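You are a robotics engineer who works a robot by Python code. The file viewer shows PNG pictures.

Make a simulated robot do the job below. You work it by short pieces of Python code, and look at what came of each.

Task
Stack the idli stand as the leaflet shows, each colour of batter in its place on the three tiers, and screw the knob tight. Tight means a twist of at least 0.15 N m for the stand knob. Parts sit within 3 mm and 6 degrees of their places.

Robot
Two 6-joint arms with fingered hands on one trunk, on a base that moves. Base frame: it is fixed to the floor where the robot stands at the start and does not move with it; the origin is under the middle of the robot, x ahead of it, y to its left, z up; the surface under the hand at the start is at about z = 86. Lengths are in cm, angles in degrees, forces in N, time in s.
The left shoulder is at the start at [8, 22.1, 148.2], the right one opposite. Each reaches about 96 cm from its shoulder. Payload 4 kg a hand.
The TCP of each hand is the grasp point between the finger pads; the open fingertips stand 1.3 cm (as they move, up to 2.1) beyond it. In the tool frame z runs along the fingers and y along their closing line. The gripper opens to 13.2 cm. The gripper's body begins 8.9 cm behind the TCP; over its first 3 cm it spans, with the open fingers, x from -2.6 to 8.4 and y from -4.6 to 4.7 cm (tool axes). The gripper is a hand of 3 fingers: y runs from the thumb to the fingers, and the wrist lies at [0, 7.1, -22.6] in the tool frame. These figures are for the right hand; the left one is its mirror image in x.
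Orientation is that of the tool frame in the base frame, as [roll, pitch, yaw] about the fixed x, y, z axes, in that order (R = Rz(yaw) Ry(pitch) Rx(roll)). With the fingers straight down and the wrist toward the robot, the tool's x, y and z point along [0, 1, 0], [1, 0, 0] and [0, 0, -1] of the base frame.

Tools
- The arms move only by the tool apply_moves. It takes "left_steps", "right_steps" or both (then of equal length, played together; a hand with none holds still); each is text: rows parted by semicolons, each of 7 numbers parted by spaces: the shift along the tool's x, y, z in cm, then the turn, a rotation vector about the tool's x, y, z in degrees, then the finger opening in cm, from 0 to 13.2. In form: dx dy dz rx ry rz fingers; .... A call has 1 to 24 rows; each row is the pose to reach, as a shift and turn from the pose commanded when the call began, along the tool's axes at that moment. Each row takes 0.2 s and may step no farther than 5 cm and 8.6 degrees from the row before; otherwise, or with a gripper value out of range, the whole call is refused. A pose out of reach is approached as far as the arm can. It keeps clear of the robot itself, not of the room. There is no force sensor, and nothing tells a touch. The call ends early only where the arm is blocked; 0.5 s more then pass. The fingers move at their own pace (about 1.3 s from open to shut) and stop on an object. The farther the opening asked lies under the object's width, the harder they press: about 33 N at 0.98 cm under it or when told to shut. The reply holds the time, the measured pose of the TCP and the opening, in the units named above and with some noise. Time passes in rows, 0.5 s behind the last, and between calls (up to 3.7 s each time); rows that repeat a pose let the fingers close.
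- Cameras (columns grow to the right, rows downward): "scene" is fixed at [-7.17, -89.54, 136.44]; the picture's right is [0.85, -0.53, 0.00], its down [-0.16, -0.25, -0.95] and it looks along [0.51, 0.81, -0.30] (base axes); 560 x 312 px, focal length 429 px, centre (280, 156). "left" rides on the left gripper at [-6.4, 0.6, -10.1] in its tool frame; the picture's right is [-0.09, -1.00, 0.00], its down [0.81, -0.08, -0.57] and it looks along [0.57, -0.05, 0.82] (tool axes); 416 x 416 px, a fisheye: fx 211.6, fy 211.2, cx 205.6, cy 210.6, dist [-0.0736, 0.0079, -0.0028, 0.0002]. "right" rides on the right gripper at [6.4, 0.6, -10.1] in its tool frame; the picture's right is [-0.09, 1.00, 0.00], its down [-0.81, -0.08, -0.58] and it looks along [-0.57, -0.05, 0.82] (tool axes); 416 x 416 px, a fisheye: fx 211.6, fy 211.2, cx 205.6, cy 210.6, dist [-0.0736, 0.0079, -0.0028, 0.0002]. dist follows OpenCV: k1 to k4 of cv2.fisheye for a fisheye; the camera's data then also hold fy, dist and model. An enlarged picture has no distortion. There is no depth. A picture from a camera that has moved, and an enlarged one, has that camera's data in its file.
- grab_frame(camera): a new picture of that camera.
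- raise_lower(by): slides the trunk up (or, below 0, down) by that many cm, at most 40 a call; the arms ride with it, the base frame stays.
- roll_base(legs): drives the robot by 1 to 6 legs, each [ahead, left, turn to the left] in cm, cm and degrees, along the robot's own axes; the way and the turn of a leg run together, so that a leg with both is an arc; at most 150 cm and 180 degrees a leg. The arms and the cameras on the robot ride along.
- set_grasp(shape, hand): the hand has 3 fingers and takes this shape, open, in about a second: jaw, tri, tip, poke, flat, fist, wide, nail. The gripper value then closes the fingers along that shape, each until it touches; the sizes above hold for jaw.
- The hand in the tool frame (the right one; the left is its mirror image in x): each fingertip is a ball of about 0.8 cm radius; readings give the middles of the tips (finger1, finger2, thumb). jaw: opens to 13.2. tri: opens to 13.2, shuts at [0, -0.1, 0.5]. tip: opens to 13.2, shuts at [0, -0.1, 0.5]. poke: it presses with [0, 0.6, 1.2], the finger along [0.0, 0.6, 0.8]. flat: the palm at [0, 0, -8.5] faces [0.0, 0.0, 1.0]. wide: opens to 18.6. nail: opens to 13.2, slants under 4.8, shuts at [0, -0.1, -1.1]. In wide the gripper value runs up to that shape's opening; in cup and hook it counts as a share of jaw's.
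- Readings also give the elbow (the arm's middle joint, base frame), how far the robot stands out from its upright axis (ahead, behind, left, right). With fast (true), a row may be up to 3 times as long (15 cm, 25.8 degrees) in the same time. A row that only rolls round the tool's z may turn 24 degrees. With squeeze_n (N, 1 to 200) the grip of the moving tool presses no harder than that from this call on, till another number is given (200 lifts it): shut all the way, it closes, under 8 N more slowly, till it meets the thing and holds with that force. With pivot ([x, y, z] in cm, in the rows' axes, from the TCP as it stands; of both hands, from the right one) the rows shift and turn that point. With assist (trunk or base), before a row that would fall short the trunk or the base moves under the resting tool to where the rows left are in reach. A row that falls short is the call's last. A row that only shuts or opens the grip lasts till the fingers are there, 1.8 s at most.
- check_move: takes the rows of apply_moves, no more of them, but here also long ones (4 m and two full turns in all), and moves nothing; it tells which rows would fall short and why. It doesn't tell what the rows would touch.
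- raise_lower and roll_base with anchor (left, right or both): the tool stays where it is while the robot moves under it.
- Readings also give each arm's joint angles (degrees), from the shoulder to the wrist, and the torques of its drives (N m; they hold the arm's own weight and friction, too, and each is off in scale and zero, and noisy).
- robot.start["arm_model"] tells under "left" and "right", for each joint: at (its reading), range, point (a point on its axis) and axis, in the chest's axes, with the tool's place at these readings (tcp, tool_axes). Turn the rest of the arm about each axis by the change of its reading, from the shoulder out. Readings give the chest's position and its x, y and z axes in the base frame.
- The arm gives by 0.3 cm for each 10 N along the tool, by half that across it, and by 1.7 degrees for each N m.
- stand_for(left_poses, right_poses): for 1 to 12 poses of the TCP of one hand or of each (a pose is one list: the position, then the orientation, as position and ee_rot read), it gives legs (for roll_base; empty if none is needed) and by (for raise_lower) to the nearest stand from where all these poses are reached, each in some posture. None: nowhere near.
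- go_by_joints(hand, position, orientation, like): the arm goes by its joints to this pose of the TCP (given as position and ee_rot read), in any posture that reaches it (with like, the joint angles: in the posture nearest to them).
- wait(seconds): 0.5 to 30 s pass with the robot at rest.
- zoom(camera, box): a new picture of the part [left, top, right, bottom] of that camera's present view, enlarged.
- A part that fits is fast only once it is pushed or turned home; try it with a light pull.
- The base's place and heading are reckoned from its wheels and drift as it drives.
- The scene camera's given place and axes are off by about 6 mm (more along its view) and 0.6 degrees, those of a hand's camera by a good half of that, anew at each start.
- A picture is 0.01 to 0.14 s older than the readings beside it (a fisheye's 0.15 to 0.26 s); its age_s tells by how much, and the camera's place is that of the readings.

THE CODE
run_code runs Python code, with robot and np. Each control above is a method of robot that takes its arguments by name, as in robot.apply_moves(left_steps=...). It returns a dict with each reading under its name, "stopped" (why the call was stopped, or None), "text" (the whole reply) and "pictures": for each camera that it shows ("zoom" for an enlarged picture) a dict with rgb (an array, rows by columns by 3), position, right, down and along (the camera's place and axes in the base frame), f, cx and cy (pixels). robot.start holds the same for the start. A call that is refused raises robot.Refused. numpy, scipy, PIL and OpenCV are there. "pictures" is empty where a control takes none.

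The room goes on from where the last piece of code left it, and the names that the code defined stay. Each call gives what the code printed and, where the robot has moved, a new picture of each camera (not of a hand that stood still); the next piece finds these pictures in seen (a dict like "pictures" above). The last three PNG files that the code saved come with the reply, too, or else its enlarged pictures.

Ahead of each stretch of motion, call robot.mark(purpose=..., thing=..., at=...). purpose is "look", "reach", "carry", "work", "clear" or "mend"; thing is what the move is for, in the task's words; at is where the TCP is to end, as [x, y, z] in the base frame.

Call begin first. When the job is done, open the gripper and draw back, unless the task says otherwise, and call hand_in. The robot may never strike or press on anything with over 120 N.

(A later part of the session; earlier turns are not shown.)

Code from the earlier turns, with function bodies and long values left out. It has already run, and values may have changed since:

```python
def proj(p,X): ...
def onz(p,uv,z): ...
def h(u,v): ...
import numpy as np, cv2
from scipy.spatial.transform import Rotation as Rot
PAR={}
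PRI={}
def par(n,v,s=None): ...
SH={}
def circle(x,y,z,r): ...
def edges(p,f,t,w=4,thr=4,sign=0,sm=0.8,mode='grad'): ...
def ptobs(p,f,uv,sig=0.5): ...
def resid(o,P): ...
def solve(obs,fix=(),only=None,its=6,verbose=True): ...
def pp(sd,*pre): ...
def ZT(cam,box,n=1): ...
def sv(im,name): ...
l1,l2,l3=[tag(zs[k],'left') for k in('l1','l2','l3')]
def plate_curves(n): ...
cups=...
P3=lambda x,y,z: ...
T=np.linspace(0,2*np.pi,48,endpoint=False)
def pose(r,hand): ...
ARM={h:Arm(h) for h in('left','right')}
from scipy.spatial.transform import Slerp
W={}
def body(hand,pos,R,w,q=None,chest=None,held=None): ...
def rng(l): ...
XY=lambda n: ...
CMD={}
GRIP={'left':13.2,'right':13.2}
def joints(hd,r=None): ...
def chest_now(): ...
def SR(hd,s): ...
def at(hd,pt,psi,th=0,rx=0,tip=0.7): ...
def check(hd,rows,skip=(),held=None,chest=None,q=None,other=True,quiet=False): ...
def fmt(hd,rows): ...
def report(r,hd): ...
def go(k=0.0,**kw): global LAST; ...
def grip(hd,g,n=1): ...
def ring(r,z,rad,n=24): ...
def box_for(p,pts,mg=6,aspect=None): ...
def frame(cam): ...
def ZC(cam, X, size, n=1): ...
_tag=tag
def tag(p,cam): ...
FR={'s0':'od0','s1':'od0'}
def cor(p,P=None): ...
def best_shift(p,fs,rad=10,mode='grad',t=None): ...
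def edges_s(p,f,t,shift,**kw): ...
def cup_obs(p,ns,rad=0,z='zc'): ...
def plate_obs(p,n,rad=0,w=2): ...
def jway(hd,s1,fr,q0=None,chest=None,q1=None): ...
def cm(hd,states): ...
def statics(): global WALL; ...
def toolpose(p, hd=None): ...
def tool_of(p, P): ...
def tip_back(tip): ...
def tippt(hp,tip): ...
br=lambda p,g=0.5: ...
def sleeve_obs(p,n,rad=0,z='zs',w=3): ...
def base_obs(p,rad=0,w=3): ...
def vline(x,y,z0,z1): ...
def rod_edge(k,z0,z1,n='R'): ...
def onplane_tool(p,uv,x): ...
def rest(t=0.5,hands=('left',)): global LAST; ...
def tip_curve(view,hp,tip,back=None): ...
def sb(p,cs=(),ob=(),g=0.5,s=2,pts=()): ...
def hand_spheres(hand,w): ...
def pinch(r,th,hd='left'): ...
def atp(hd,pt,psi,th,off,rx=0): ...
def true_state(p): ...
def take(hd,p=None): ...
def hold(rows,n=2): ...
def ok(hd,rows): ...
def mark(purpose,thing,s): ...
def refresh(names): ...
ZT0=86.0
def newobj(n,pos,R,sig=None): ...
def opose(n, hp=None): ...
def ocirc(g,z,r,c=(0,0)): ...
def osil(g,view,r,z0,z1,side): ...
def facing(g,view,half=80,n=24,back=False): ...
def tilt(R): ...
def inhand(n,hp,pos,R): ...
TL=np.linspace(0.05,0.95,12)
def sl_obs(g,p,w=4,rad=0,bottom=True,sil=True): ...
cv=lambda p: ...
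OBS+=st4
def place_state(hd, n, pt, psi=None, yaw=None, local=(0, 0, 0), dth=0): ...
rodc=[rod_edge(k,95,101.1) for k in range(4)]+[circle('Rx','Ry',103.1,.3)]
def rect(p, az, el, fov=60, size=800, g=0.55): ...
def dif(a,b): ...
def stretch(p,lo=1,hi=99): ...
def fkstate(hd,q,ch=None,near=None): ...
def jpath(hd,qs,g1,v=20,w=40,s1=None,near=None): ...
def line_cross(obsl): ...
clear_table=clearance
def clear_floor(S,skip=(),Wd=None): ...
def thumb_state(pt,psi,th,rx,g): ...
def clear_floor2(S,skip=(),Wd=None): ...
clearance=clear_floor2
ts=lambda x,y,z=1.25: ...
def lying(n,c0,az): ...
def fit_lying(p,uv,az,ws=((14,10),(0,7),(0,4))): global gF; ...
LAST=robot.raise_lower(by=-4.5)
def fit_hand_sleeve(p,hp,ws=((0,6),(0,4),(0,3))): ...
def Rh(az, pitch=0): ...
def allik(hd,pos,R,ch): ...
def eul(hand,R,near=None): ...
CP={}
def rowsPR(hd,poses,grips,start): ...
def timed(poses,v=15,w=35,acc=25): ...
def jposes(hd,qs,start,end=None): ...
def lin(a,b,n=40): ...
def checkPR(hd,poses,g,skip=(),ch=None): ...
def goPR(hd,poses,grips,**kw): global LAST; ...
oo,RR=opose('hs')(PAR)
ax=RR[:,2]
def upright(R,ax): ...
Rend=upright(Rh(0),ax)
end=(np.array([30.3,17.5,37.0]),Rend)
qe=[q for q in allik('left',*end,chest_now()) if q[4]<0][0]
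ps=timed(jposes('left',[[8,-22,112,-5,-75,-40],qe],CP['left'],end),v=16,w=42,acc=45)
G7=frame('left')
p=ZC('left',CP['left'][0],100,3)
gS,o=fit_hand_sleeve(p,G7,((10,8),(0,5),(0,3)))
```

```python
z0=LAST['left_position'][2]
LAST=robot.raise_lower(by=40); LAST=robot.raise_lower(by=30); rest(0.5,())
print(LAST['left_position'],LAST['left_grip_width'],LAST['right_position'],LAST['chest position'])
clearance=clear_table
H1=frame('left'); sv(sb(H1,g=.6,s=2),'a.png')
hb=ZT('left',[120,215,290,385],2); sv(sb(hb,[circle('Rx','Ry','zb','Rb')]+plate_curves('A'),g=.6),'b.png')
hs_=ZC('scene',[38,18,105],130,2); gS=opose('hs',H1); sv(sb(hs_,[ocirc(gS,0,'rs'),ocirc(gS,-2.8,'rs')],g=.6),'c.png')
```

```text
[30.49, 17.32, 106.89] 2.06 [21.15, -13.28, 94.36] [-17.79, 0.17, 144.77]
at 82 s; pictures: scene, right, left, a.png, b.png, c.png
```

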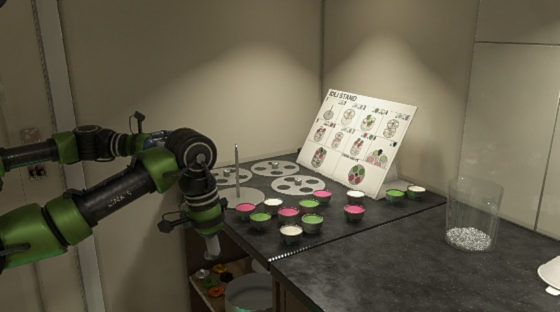

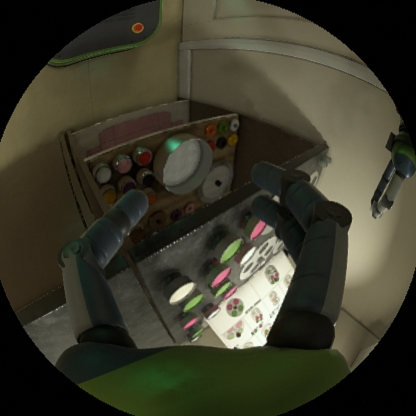

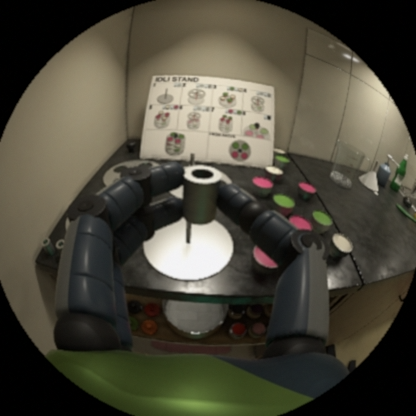

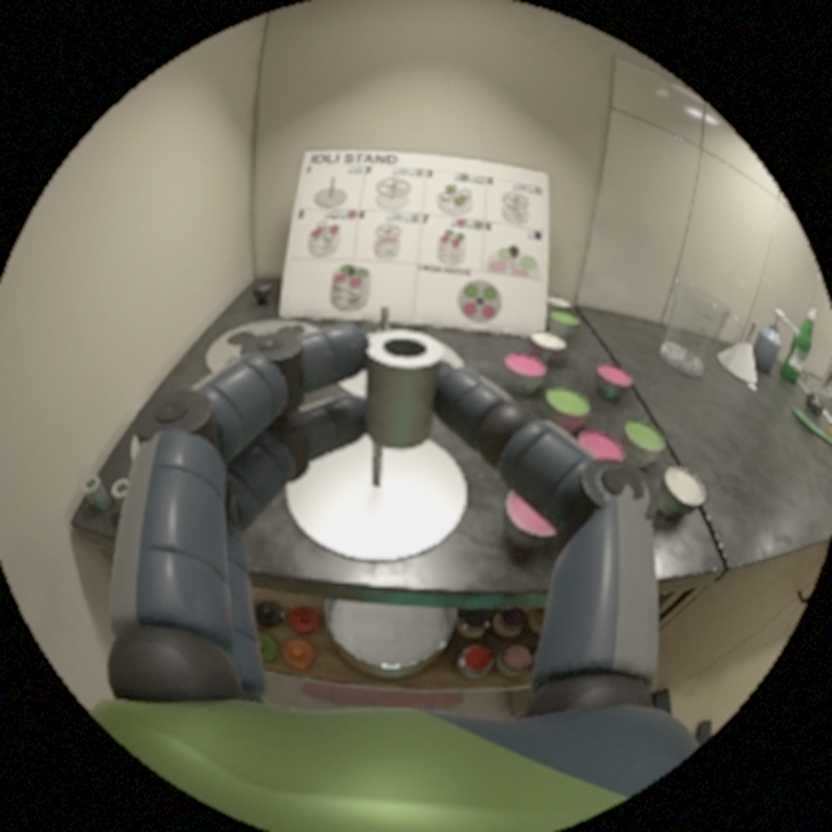

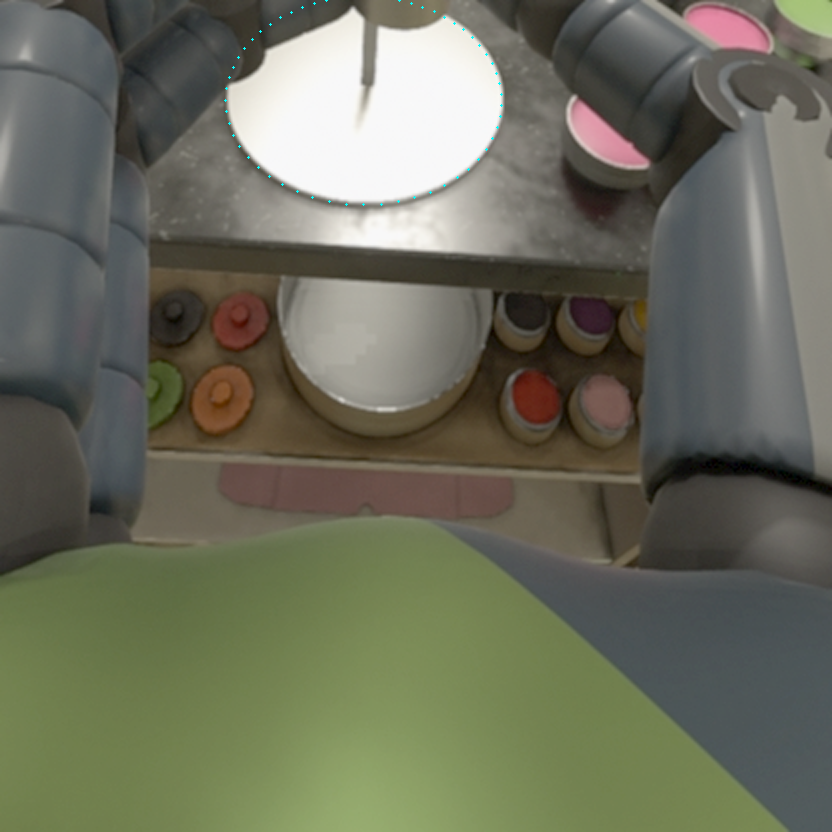

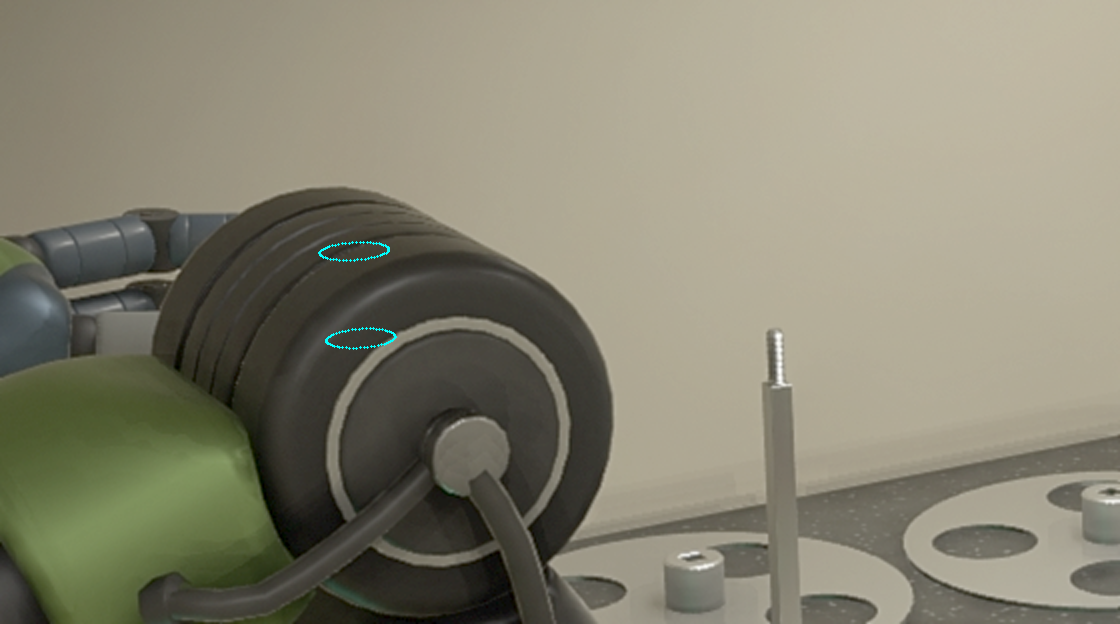

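```python
CURFR=['od2']
for k,s_ in (('x',0.5),('y',0.5),('a',0.4)): par('od2'+k,0,s_)
def tag(p,cam):
    n0=len(SH); p=_tag(p,cam)
    if len(SH)>n0:
        for i in range(3): PRI[f"{p['shot']}_p{i}"]=(0,0.08); PRI[f"{p['shot']}_r{i}"]=(0,0.08)
        if CURFR[0]: FR[p['shot']]=CURFR[0]
    return p
FR[H1['shot']]='od2'
hb=ZT('left',[135,205,245,290],2); hc=ZT('left',[240,140,360,270],2); hp=ZT('left',[95,140,250,210],2)
for rad in (8,0,0):
    loc=base_obs(hb,rad)+cup_obs(hc,['p3','g2','p4','g3','c2','c3'],rad//2)+plate_obs(hp,'B',rad)[:1]+plate_obs(hp,'A',rad)[:1]
    sd=solve(loc,only=['od2',H1['shot']+'_']); pp(sd,'od2','s')
sv(sb(hc,[circle(n+'x',n+'y','zc','rcm') for n in cups],loc,g=.7),'a.png')
CP['left']=tool_of(H1,PAR); print(CP['left'][0])
def sleeve_pose(bottom,R):
    oo,RR=opose('hs')(PAR); R=upright(R,RR[:,2]); return np.array(bottom,float)-R@(oo-2.8*RR[:,2]),R
tgt=sleeve_pose(XY('R')+[104.1],CP['left'][1]); print(tgt)
ps=timed(lin(CP['left'],tgt),v=12,acc=15); checkPR('left',ps,2)
robot.mark(purpose='carry',thing='first spacer sleeve',at=[round(float(v),1) for v in tgt[0]])
goPR('left',ps,1.45); rest(0.5,())
H2=frame('left'); gS=opose('hs',H2)
g1=ZC('left',XY('R')+[103.8],110,3); g2=ZC('scene',XY('R')+[103.5],60,3)
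cv=lambda p:[ocirc(gS,0,'rs'),ocirc(gS,-2.8,'rs')]+[osil(gS,p,'rs',0,-2.8,s) for s in(1,-1)]
sv(sb(g1,cv(g1)+rodc,g=.7),'b.png'); sv(sb(g2,cv(g2)+rodc,g=.6),'c.png')
```

```text
median |res| px 0.53 n 375
od2a=-0.19(0.08)  od2x=-0.29(0.07)  od2y=0.32(0.08)  s28_p0=0.02(0.07)  s28_p1=-0.29(0.05)  s28_p2=-0.24(0.06)  s28_r0=-0.32(0.03)  s28_r1=0.14(0.06)  s28_r2=-0.20(0.05)
median |res| px 0.52 n 390
od2a=-0.20(0.08)  od2x=-0.29(0.07)  od2y=0.32(0.08)  s28_p0=0.02(0.07)  s28_p1=-0.28(0.05)  s28_p2=-0.23(0.06)  s28_r0=-0.30(0.03)  s28_r1=0.14(0.06)  s28_r2=-0.20(0.05)
median |res| px 0.52 n 390
od2a=-0.20(0.08)  od2x=-0.29(0.07)  od2y=0.32(0.08)  s28_p0=0.02(0.07)  s28_p1=-0.28(0.05)  s28_p2=-0.23(0.06)  s28_r0=-0.30(0.03)  s28_r1=0.14(0.06)  s28_r2=-0.20(0.05)
[ 30.24  17.49 107.13]
(array([ 45.41,  18.5 , 105.51]), array([[-0.06,  0.  ,  1.  ],
       [ 0.  ,  1.  , -0.  ],
       [-1.  ,  0.  , -0.06]]))
11 rows, margin 23 dq 3 [  6.  -8. 104.  80. -47.  13.] [('rod', (1.02, 10)), ('p1', (16.14, 10)), ('base', (16.37, 10)), ('table', (16.41, 10)), ('c1', (17.98, 10))]
t 85.0 at [ 45.6   18.38 105.19] off [ 0.19 -0.12 -0.32] [-0.07 -0.14  0.09] grip 2.04 [[-1.24, 1.75, 0.49], [1.14, 1.88, 0.43], [-0.03, -1.54, 0.29]] q [6.2, -8.1, 0.0, 103.5, 81.6, -46.5, 11.7] tq [0.43, 7.35, 0.55, 8.72, 0.73, 0.23, -0.16] None
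at 86 s; pictures: scene, left, a.png, b.png, c.png
```

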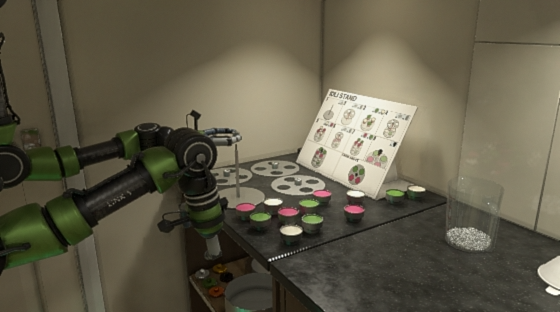

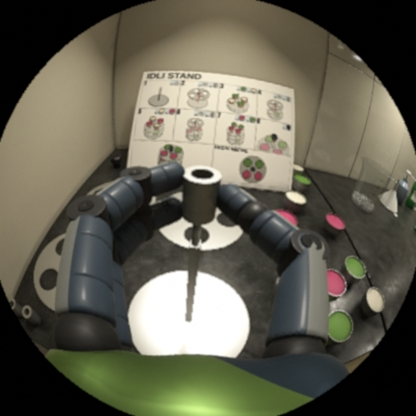

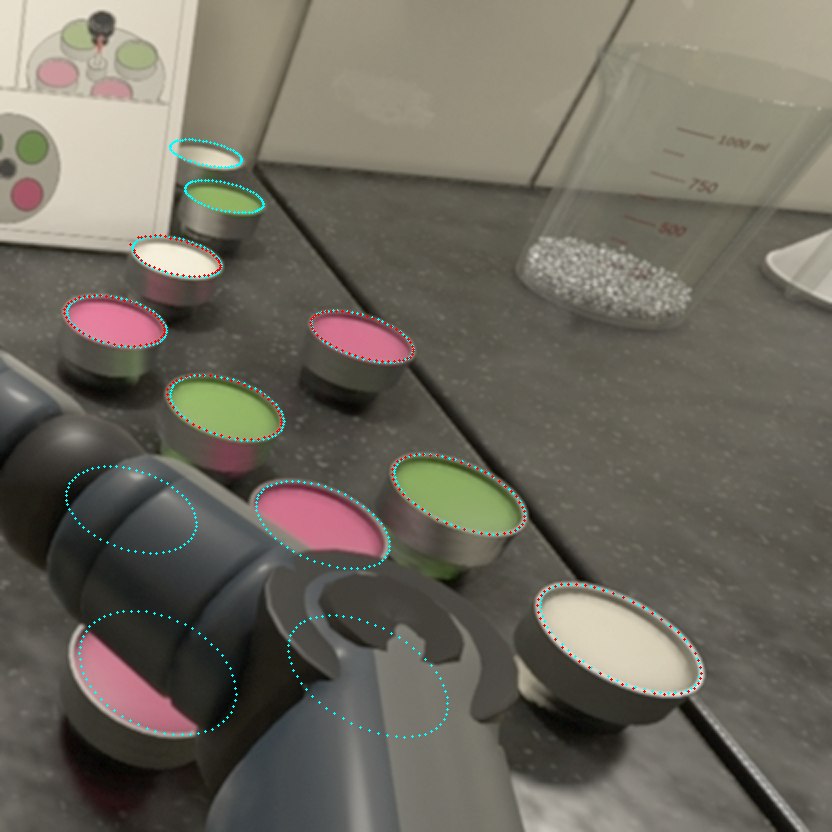

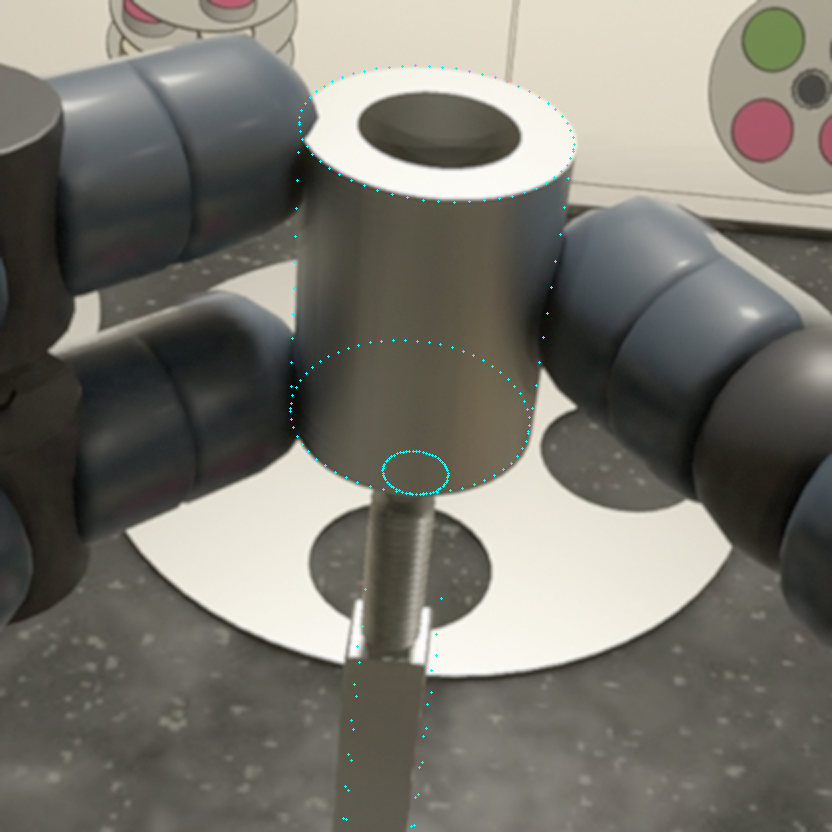

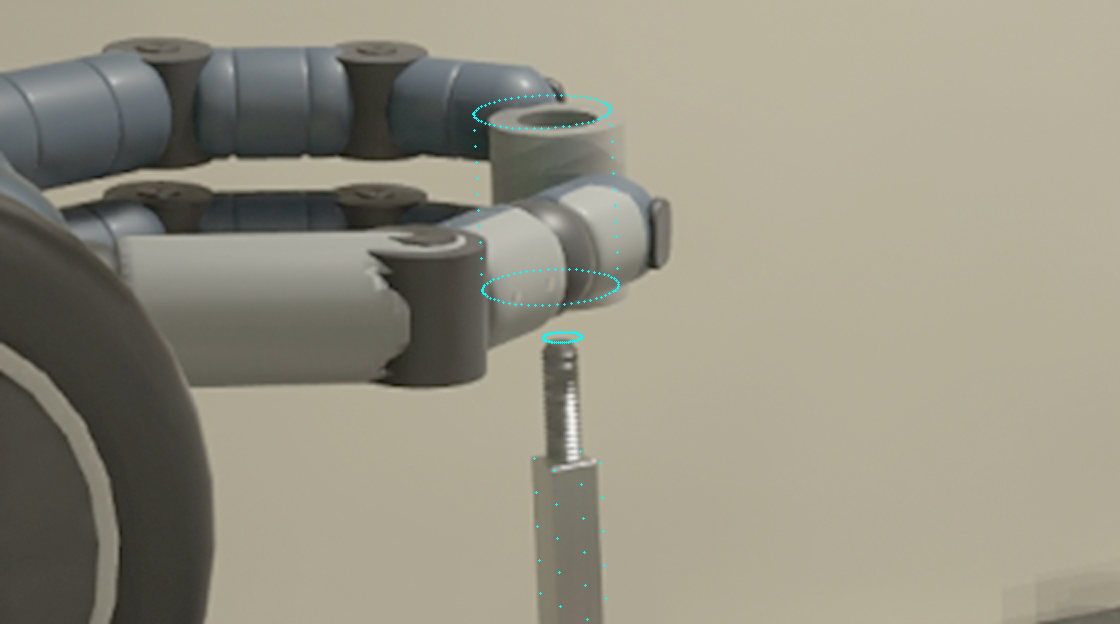

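```python
par('zsh',101.0,0.3); par('ztop',103.0,0.3); par('rst',0.29,0.03); PRI['Ra']=(0,5); PRI['rd']=(0.54,0.05)
def rod_pose(P): return np.array([P['Rx'],P['Ry'],P['zsh']]),np.eye(3)
def rod_corner(k): return lambda P:np.array([P['Rx']+P['rd']*np.cos(np.radians(P['Ra']+45+90*k)),P['Ry']+P['rd']*np.sin(np.radians(P['Ra']+45+90*k)),P['zsh']])
def rod_top_edge(k):
    def f(P,t): a,b=rod_corner(k)(P),rod_corner(k+1)(P); return a+(b-a)*t[:,None]
    f.closed=False; return f
def rod_sil(p):
    q=cor(p); c=q['position'][:2]-[PAR['Rx'],PAR['Ry']]; az=np.degrees(np.arctan2(c[1],c[0])); dist=np.linalg.norm(c)
    lat=[np.sin(np.radians(PAR['Ra']+45+90*k-az))/(dist-PAR['rd']*np.cos(np.radians(PAR['Ra']+45+90*k-az))) for k in range(4)]
    return int(np.argmin(lat)),int(np.argmax(lat))
def rod_obs(p,z0,z1,w=4,stud=True,shift=(0,0)):
    o=[edges_s(p,rod_edge(k,z0,z1),np.linspace(0,1,16),shift,w=w,thr=1) for k in rod_sil(p)]
    if stud: o+=[edges_s(p,osil(rod_pose,p,'rst',0.5,1.4,s),TL,shift,w=w,thr=1,sm=1.0) for s in(1,-1)]
    return o
hb=ZT('left',[120,215,260,360],2); gsc=ZC('scene',XY('R')+[93],150,2)
pts=[ptobs(g1,rod_corner(1),h(347,657),1),ptobs(g1,rod_corner(2),h(428,661),1),ptobs(g1,rod_corner(0),h(354,603),1),ptobs(g1,rod_corner(3),h(432,607),1),
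     ptobs(g2,rod_corner(1),h(533,461),.7),ptobs(g2,rod_corner(2),h(551,471),.7),ptobs(g2,rod_corner(3),h(597,464),.7),ptobs(g2,P3('Rx','Ry','ztop'),h(560,341),.7)]
sc_sl=[ptobs(g2,lambda P:gS(P)[0],h(557,119),1)]
s=H2['shot']
for i in range(3): PRI[f'{s}_p{i}']=(0,0.2); PRI[f'{s}_r{i}']=(0,0.15)
sd=solve(pts+sc_sl,only=[s+'_','zsh','ztop','Ra','rd'])
for w,rad in ((5,6),(3,0),(3,0)):
    ro=rod_obs(g1,98.5,100.8,w)+rod_obs(g2,98.8,100.7,w)+rod_obs(gsc,88,100,2,False)+base_obs(hb,rad)+plate_obs(hb,'A',rad)[:4]
    so=sl_obs(gS,g1,w)+[edges(g2,ocirc(gS,0,'rs'),T,w=3,sign=-1,thr=1),edges(g2,ocirc(gS,0,'ri'),T,w=3,sign=1,thr=1),edges(g2,osil(gS,g2,'rs',-.2,-1.2,-1),TL,w=3,thr=1),edges(g2,osil(gS,g2,'rs',-.1,-.8,1),TL,w=3,thr=1)]
    sd=solve(OBS+pts+ro+so,fix=['hsw'])
pp(sd,'R','z','r','hs','Hs',s,'left','od2')
o_,R_=gS(PAR); print('sleeve bottom - rod',o_-PAR['Hs']*R_[:,2]-[PAR['Rx'],PAR['Ry'],PAR['ztop']],'tilt',tilt(R_))
rodc=[rod_edge(k,95,PAR['zsh']) for k in range(4)]+[circle('Rx','Ry','ztop',.25)]
sv(sb(g1,cv(g1)+rodc,ro+so,g=.7),'b.png'); sv(sb(g2,cv(g2)+rodc,ro+so,g=.6),'c.png')
```

```text
median |res| px 0.55 n 18
median |res| px 0.15 n 5298
median |res| px 0.15 n 5294
median |res| px 0.15 n 5294
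Hs=2.79(0.01)  Ra=-5.72(0.44)  Rb=7.91(0.02)  Rp=8.69(0.02)  Rx=45.95(0.06)  Ry=18.67(0.06)  hsu=-0.47(0.12)  hsv=-0.92(0.15)  hsx=-1.43(0.02)  hsy=0.11(0.01)  hsz=0.46(0.04)  left_p0=0.12(0.02)  left_p1=-0.05(0.02)  left_p2=0.16(0.05)  left_r0=-0.19(0.04)  left_r1=0.24(0.07)  left_r2=-0.13(0.06)  od2a=0.07(0.17)  od2x=0.06(0.20)  od2y=0.07(0.22)  rcm=2.56(0.01)  rd=0.55(0.00)  rh=2.21(0.01)  ri=0.62(0.00)  right_p0=0.15(0.19)  right_p1=0.11(0.24)  right_p2=-0.06(0.10)  right_r0=-0.20(0.10)  right_r1=0.10(0.07)  right_r2=0.15(0.09)  rs=1.05(0.00)  rst=0.26(0.00)  rthumb=0.93(0.01)  rtip=0.84(0.01)  s29_p0=-0.03(0.19)  s29_p1=0.11(0.12)  s29_p2=0.10(0.15)  s29_r0=0.01(0.06)  s29_r1=0.05(0.12)  s29_r2=-0.08(0.10)  zb=86.46(0.05)  zc=89.47(0.13)  zp=86.25(0.05)  zs=88.78(0.05)  zsh=101.09(0.05)  ztop=103.04(0.06)
sleeve bottom - rod [0.09 0.02 0.74] tilt [1.07 0.12]
at 86 s; pictures: b.png, c.png
```

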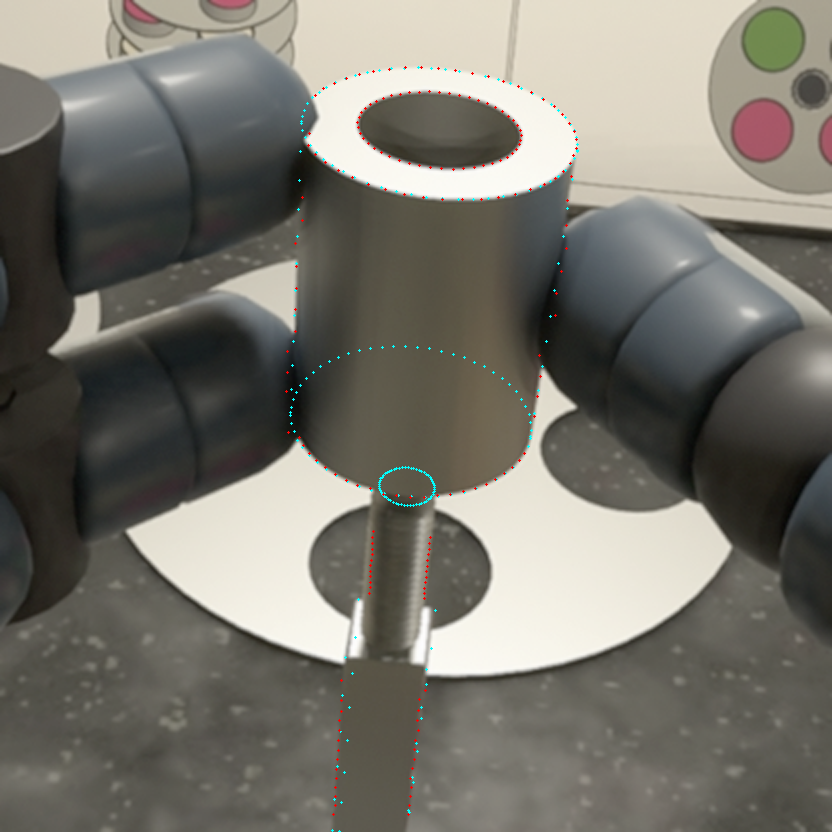

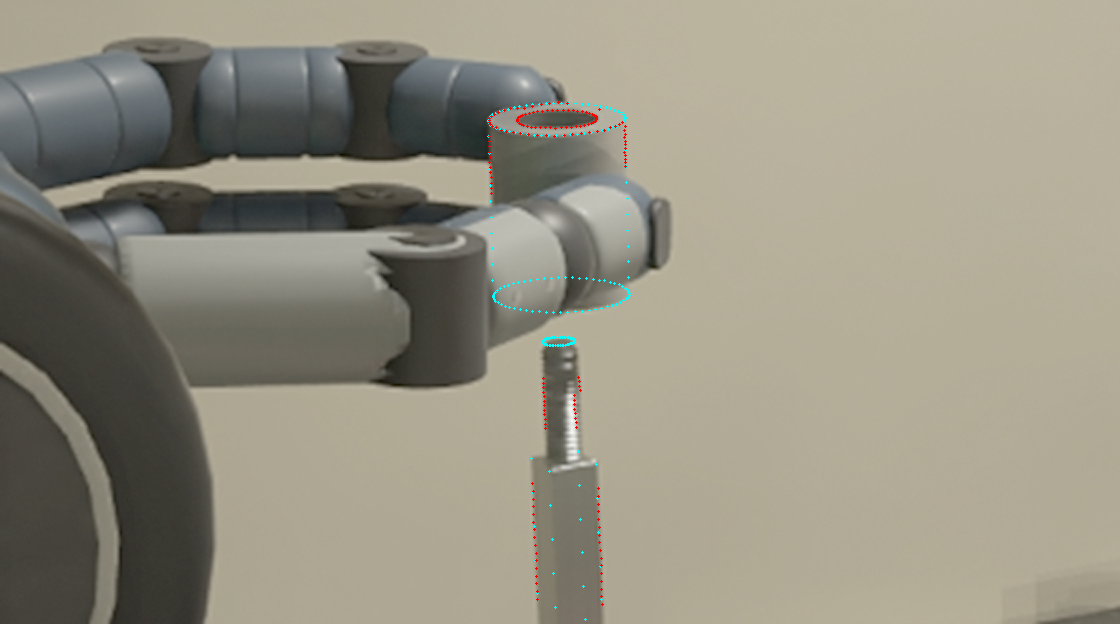

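```python
RODOBS=pts+ro; OBS+=RODOBS; SLV=so
CP['left']=tool_of(H2,PAR)
tgt=sleeve_pose(XY('R')+[101.45],CP['left'][1]); print(tgt[0]-CP['left'][0])
mid=(tgt[0]+[0,0,1.8],tgt[1])
ps=timed(lin(CP['left'],mid)+lin(mid,tgt)[1:],v=3,acc=6)
goPR('left',ps,1.45); rest(0.5,())
def sleeve_look(z0,z1,stud=False,hb_box=None):
    global gS,g1,g2
    Hn=frame('left'); gS=opose('hs',Hn); s=Hn['shot']; zc=gS(PAR)[0][2]-1.4
    for i in range(3): PRI[f'{s}_p{i}']=(0,0.2); PRI[f'{s}_r{i}']=(0,0.1)
    g1=ZC('left',XY('R')+[zc-1],110,3); g2=ZC('scene',XY('R')+[zc-.5],60,3)
    for w,rad in ((8,10),(4,0),(3,0)):
        sh1=best_shift(g1,[rod_edge(k,z0,z1) for k in rod_sil(g1)],rad)*[1,0] if rad else (0,0)
        sh2=best_shift(g2,[ocirc(gS,0,'rs'),ocirc(gS,0,'ri')],rad) if rad else (0,0)
        ro=rod_obs(g1,z0,z1,w,stud,sh1)
        so=sl_obs(gS,g1,min(w,4))+[edges_s(g2,ocirc(gS,0,'rs'),T,sh2,w=3,sign=-1,thr=1),edges_s(g2,ocirc(gS,0,'ri'),T,sh2,w=3,sign=1,thr=1),edges_s(g2,osil(gS,g2,'rs',-.2,-1.2,-1),TL,sh2,w=3,thr=1),edges_s(g2,osil(gS,g2,'rs',-.1,-.8,1),TL,sh2,w=3,thr=1)]
        sd=solve(ro+so,only=['hs',s+'_'],fix=['hsw'],verbose=False)
    o_,R_=gS(PAR); print('sleeve bottom',o_-PAR['Hs']*R_[:,2]-[PAR['Rx'],PAR['Ry'],0],'tilt',tilt(R_)); pp(sd,'hs',s)
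    rc=[rod_edge(k,z0-2,z1) for k in range(4)]
    sv(sb(g1,cv(g1)+rc,ro+so,g=.7),'b.png'); sv(sb(g2,cv(g2)+rc,ro+so,g=.6),'c.png'); return Hn
H3=sleeve_look(97.5,100.2)
```

```text
[-0.12 -0.02 -2.33]
t 87.3 at [ 45.51  18.4  103.04] off [ 0.07 -0.15  0.2 ] [ 0.47  0.02 -0.24] grip 2.09 [[-1.24, 1.75, 0.49], [1.14, 1.88, 0.43], [-0.03, -1.54, 0.29]] q [6.3, -8.1, 0.0, 99.1, 86.5, -46.0, 4.2] tq [-0.6, 6.93, 0.49, 8.72, 0.86, 0.13, -0.2] None
sleeve bottom [ -0.1  -0.  101.5] tilt [0.19 0.07]
hsu=0.08(0.09)  hsv=-0.97(0.13)  hsx=-1.43(0.01)  hsy=0.15(0.00)  hsz=0.44(0.01)  s30_p0=0.01(0.02)  s30_p1=0.22(0.02)  s30_p2=-0.02(0.01)  s30_r0=-0.11(0.09)  s30_r1=0.08(0.09)  s30_r2=0.15(0.09)
at 88 s; pictures: scene, left, b.png, c.png
```

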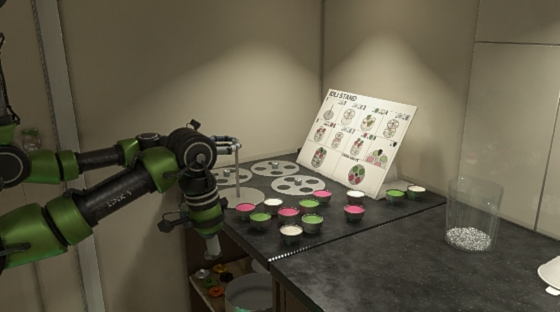

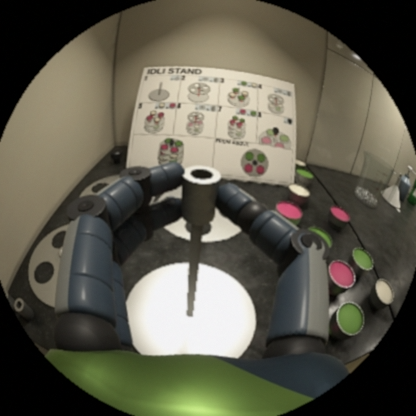

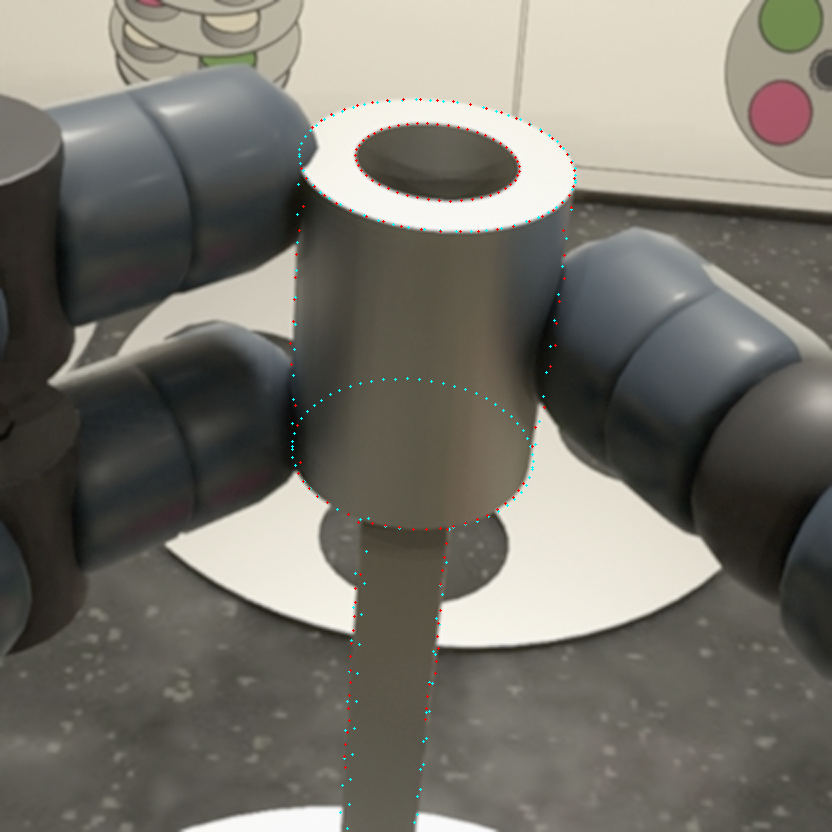

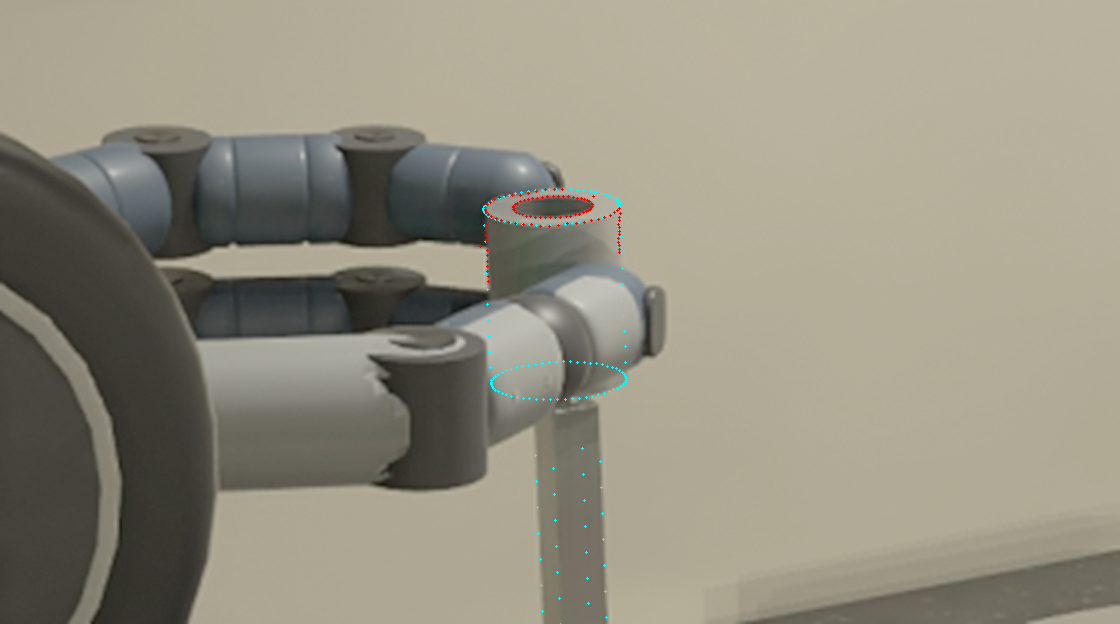

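```python
CP['left']=tool_of(H3,PAR)
tgt=sleeve_pose(XY('R')+[100.0],CP['left'][1]); print(tgt[0]-CP['left'][0])
mid=(tgt[0]+[0,0,1.4],tgt[1])
ps=[mid,mid]+timed(lin(mid,tgt),v=1.5,acc=4)
goPR('left',ps,1.45); rest(0.5,())
H4=sleeve_look(96,98.6)
```

```text
[ 0.1  -0.   -1.49]
t 90.5 at [ 45.42  18.43 101.66] off [-0.04 -0.11  0.27] [-0.16  0.17 -0.1 ] grip 2.09 [[-1.24, 1.75, 0.49], [1.14, 1.88, 0.43], [-0.03, -1.54, 0.29]] q [6.3, -8.0, 0.0, 96.5, 88.9, -45.9, 0.8] tq [0.45, 6.78, 0.49, 9.37, 0.76, -0.02, -0.17] None
sleeve bottom [ -0.1   -0.   100.09] tilt [-0.45  0.31]
hsu=0.25(0.09)  hsv=-0.30(0.12)  hsx=-1.43(0.01)  hsy=0.15(0.00)  hsz=0.44(0.01)  s31_p0=-0.05(0.02)  s31_p1=0.22(0.02)  s31_p2=-0.03(0.01)  s31_r0=-0.07(0.09)  s31_r1=0.07(0.09)  s31_r2=0.09(0.09)
at 91 s; pictures: scene, left, b.png, c.png
```

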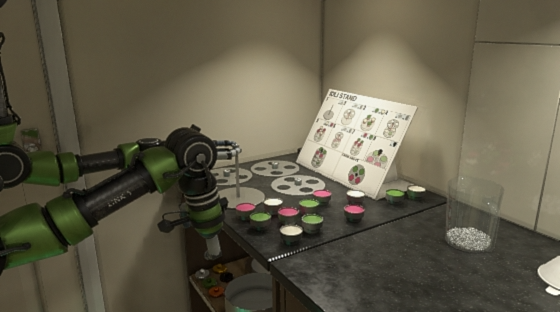

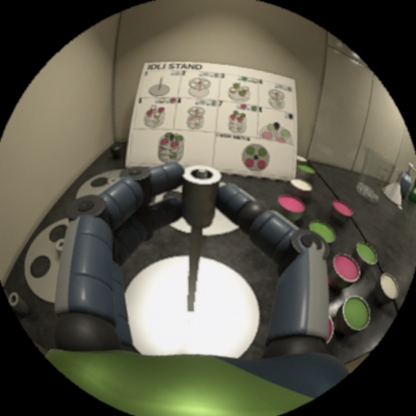

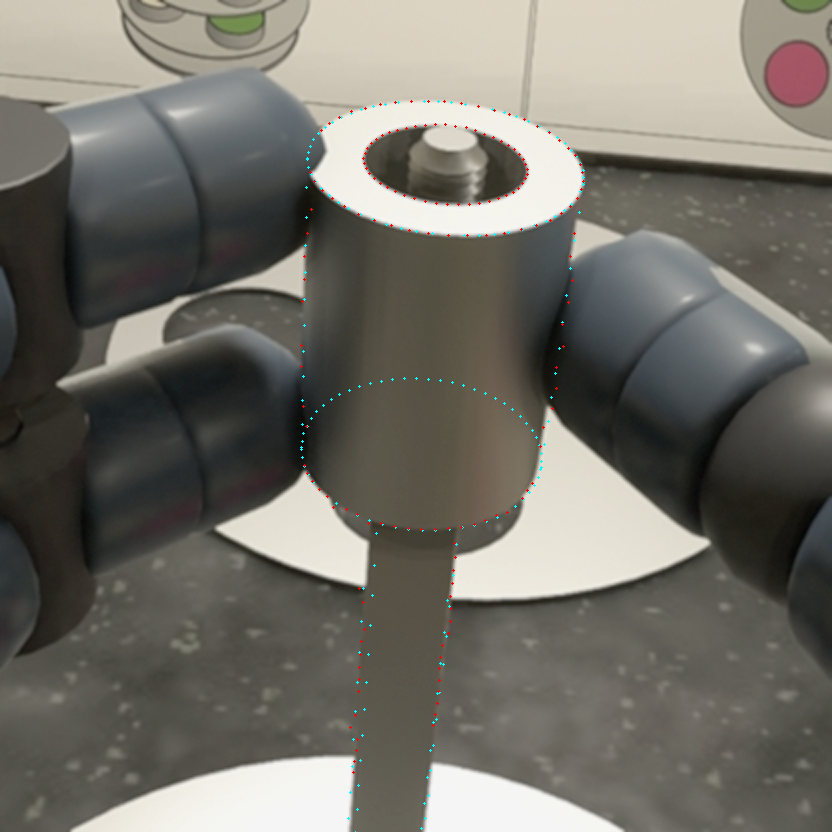

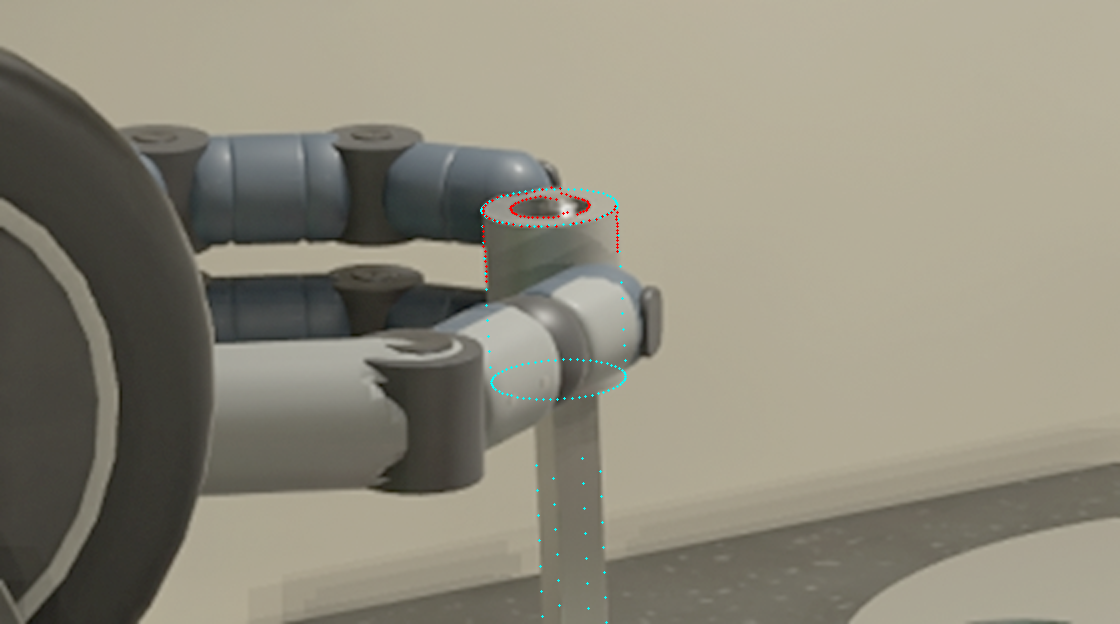

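```python
CP['left']=tool_of(H4,PAR)
tgt=sleeve_pose(XY('R')+[87.7],CP['left'][1]); print(tgt[0],tgt[0]-CP['left'][0])
mid=(np.r_[tgt[0][:2],CP['left'][0][2]-1],tgt[1])
ps=timed(lin(CP['left'],mid,5)+lin(mid,tgt)[1:],v=6,acc=8); checkPR('left',ps,2,skip=('rod',))
robot.mark(purpose='carry',thing='first spacer sleeve',at=[round(float(v),1) for v in tgt[0]])
goPR('left',ps,1.45)
back=(tgt[0]+[-7,0,3],tgt[1])
robot.mark(purpose='clear',thing='first spacer sleeve',at=[round(float(v),1) for v in back[0]])
ps=[tgt,tgt,tgt]+timed(lin(tgt,back),v=12,acc=20); gs=[2.4,3.2,4]+[4]*(len(ps)-3)
goPR('left',ps,gs); rest(0.5,())
p=ZC('scene',XY('R')+[90],110,2); sv(sb(p,[circle('Rx','Ry','zb','Rb'),circle('Rx','Ry',89.25,1.05)],g=.6),'a.png')
```

```text
[45.44 18.54 89.09] [  0.11  -0.01 -12.38]
14 rows, margin 51 dq 3 [  6.  -1.  68. 108. -49. -27.] [('table', (0.49, 13)), ('base', (0.56, 13)), ('p1', (4.31, 13)), ('C', (7.9, 13)), ('c1', (8.65, 12))]
t 94.1 at [45.74 18.34 89.09] off [ 0.3 -0.2 -0. ] [ 0.   -0.15 -0.04] grip 2.1 [[-1.24, 1.75, 0.49], [1.14, 1.88, 0.43], [-0.03, -1.54, 0.29]] q [6.2, -1.3, 0.0, 68.1, 108.4, -49.0, -28.1] tq [0.61, 9.28, 0.56, 7.77, 0.84, -0.42, -0.17] None
t 97.5 at [38.81 18.34 91.99] off [ 0.37 -0.2  -0.1 ] [ 0.   -0.15 -0.04] grip 4.11 [[-1.17, 2.77, 0.49], [1.25, 2.86, 0.44], [0.03, -2.86, 0.36]] q [7.7, -13.8, 0.0, 85.7, 103.2, -49.0, -21.1] tq [-0.52, 4.3, 0.44, 8.47, 0.84, -0.31, -0.16] None
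at 98 s; pictures: scene, left, a.png
```

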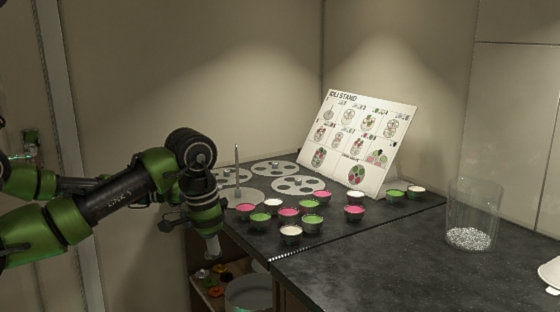

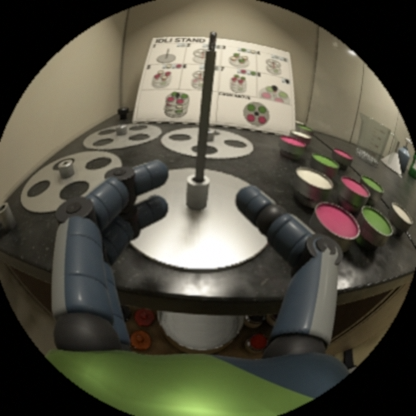

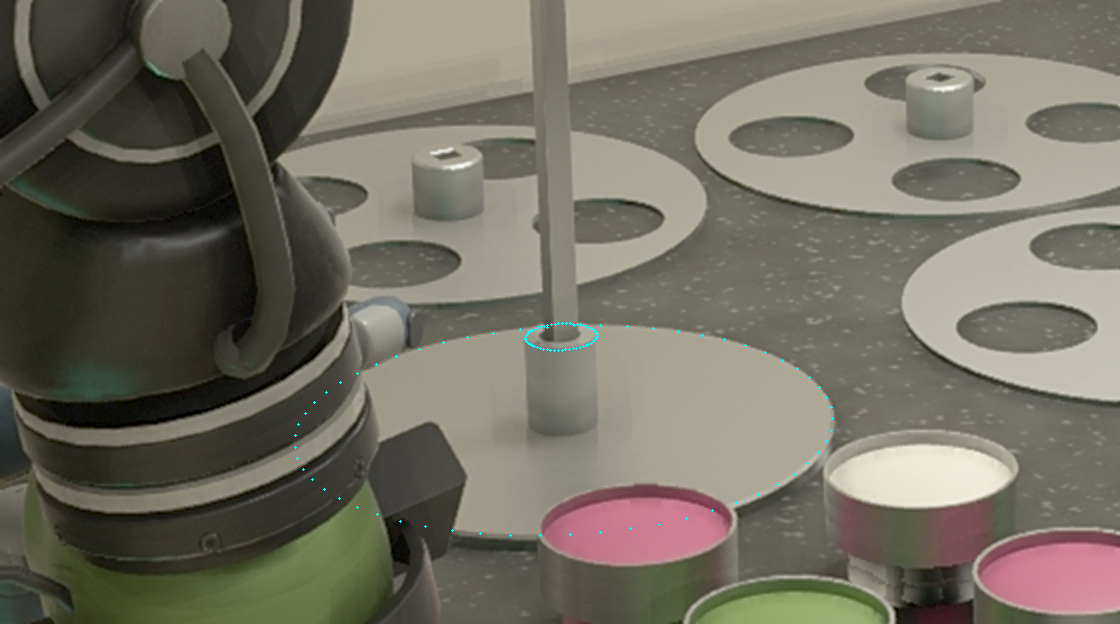

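```python
W['sl']=[(PAR['Rx'],PAR['Ry'],1.05,ZT0,89.25)]
gt=pts[0]['p']; gs2=pts[4]['p']
for it in range(3):
    eo2=[edges(gt,rod_top_edge(1),np.linspace(.04,.96,20),w=3,thr=3,sm=.7),edges(gt,rod_top_edge(0),np.linspace(.15,.85,12),w=3,thr=3,sm=.7),edges(gt,rod_top_edge(2),np.linspace(.15,.85,12),w=3,thr=3,sm=.7)]
    for e in eo2:
        t=e['t']; r_=resid(e,PAR)*e['sig']; X=onz(cor(gt),e['uv'],PAR['zsh']); d=np.linalg.svd(X[:,:2]-X[:,:2].mean(0))[2][0]
        if it==0: print('edge heading',(np.degrees(np.arctan2(d[1],d[0]))+45)%90-45,len(t))
    sd=solve(eo2,only=['Ra','rd','zsh'],verbose=False)
pp(sd,'R','r','z')
im=sb(gt,[],eo2,g=.8,s=8); u=(proj(cor(gt),np.array([PAR['Rx'],PAR['Ry'],101.1]))*8).astype(int); sv(im[u[1]-300:u[1]+300,u[0]-300:u[0]+300],'a.png')
m=edges(gs2,rod_edge(2,98.8,100.6),np.linspace(0,1,16),w=4,thr=.3,sm=1); l,r_=[edges(gs2,rod_edge(k,98.8,100.6),np.linspace(0,1,16),w=4,thr=1) for k in (1,3)]
ul,um,ur=[np.median(e['uv'][:,0]-np.polyval(np.polyfit(l['uv'][:,1],l['uv'][:,0],1),e['uv'][:,1])) for e in (l,m,r_)]
c=np.array([PAR['Rx'],PAR['Ry']])-cor(gs2)['position'][:2]; print('scene faces',um-ul,ur-um,'heading',np.degrees(np.arctan2(c[1],c[0]))+np.degrees(np.arctan2(um-ul,ur-um))-90)
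```

```text
edge heading -2.266789976744235 14
edge heading -0.7776234574001535 11
edge heading -2.5544303739360075 12
Ra=-3.10(0.63)  rd=0.50(0.00)  zsh=101.12(0.00)
scene faces 9.303565477343653 23.095791356489883 heading -4.093116248325188
at 98 s; pictures: a.png
```

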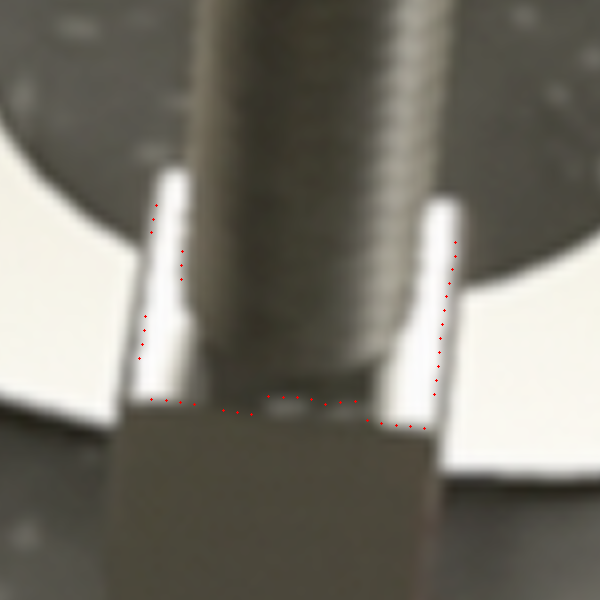

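```python
par('Ra',-3,0.01); par('rd',0.55,0.01); par('zsh',101.09,0.05)
X=onz(cor(l1),np.array([h(264,627),h(277,649),h(257,664),h(243,641)]),PAR['zp']+1.9); c=X.mean(0)
print('square corners',np.degrees(np.arctan2(*(X-c)[:,1::-1].T))%90-90,np.linalg.norm(X-c,axis=1),'Aa',PAR['Aa'])
goal=np.r_[PAR['Cx'],PAR['Cy'],97.0,-93,0,0]
mark('reach','first plate',goal)
LAST=robot.raise_lower(by=10); CP['left']=pose(LAST,'left')
pre=goal-[22,0,0,0,0,0]; end=(pre[:3],SR('left',pre)); qe=ARM['left'].any(*end,chest_now()); print(joints('left'),qe)
ps=timed(jposes('left',[qe],CP['left'],end),v=18,w=42,acc=45); checkPR('left',ps,4)
print(np.array([p for p,R in ps])[::3])
print(robot.check_move(left_steps=rowsPR('left',ps[:24],[4]*24,CP['left']))['text'])
```

```text
square corners [-77.58  -2.64 -75.21  -4.97] [0.64 0.6  0.67 0.64] Aa -5.758683435361487
[  7.7 -13.8  85.1 103.7 -49.1 -21.7] [  12.64    2.78   96.74  -38.31  -87.63 -108.21]
26 rows, margin 27 dq 7 [  13.    3.   97.  -38.  -88. -108.] [('lwall', (4.24, 25)), ('rod', (4.45, 4)), ('table', (4.78, 18)), ('base', (5.38, 17)), ('p1', (7.86, 13))]
[[ 38.82  18.09 102.27]
 [ 39.35  15.7  103.65]
 [ 39.29  13.3  103.71]
 [ 38.67  11.9  102.2 ]
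 [ 37.64  12.32  99.48]
 [ 36.31  15.23  96.33]
 [ 34.65  20.9   93.95]
 [ 32.44  28.94  93.77]
 [ 29.67  37.19  96.58]]
every row is in reach
left fingertips at the last pose, as now bent (base frame): [[29.3, 32.2, 95.2], [31.6, 32.2, 95.4], [30.7, 37.8, 94.8]]
at 100 s; pictures: scene, right, left
```

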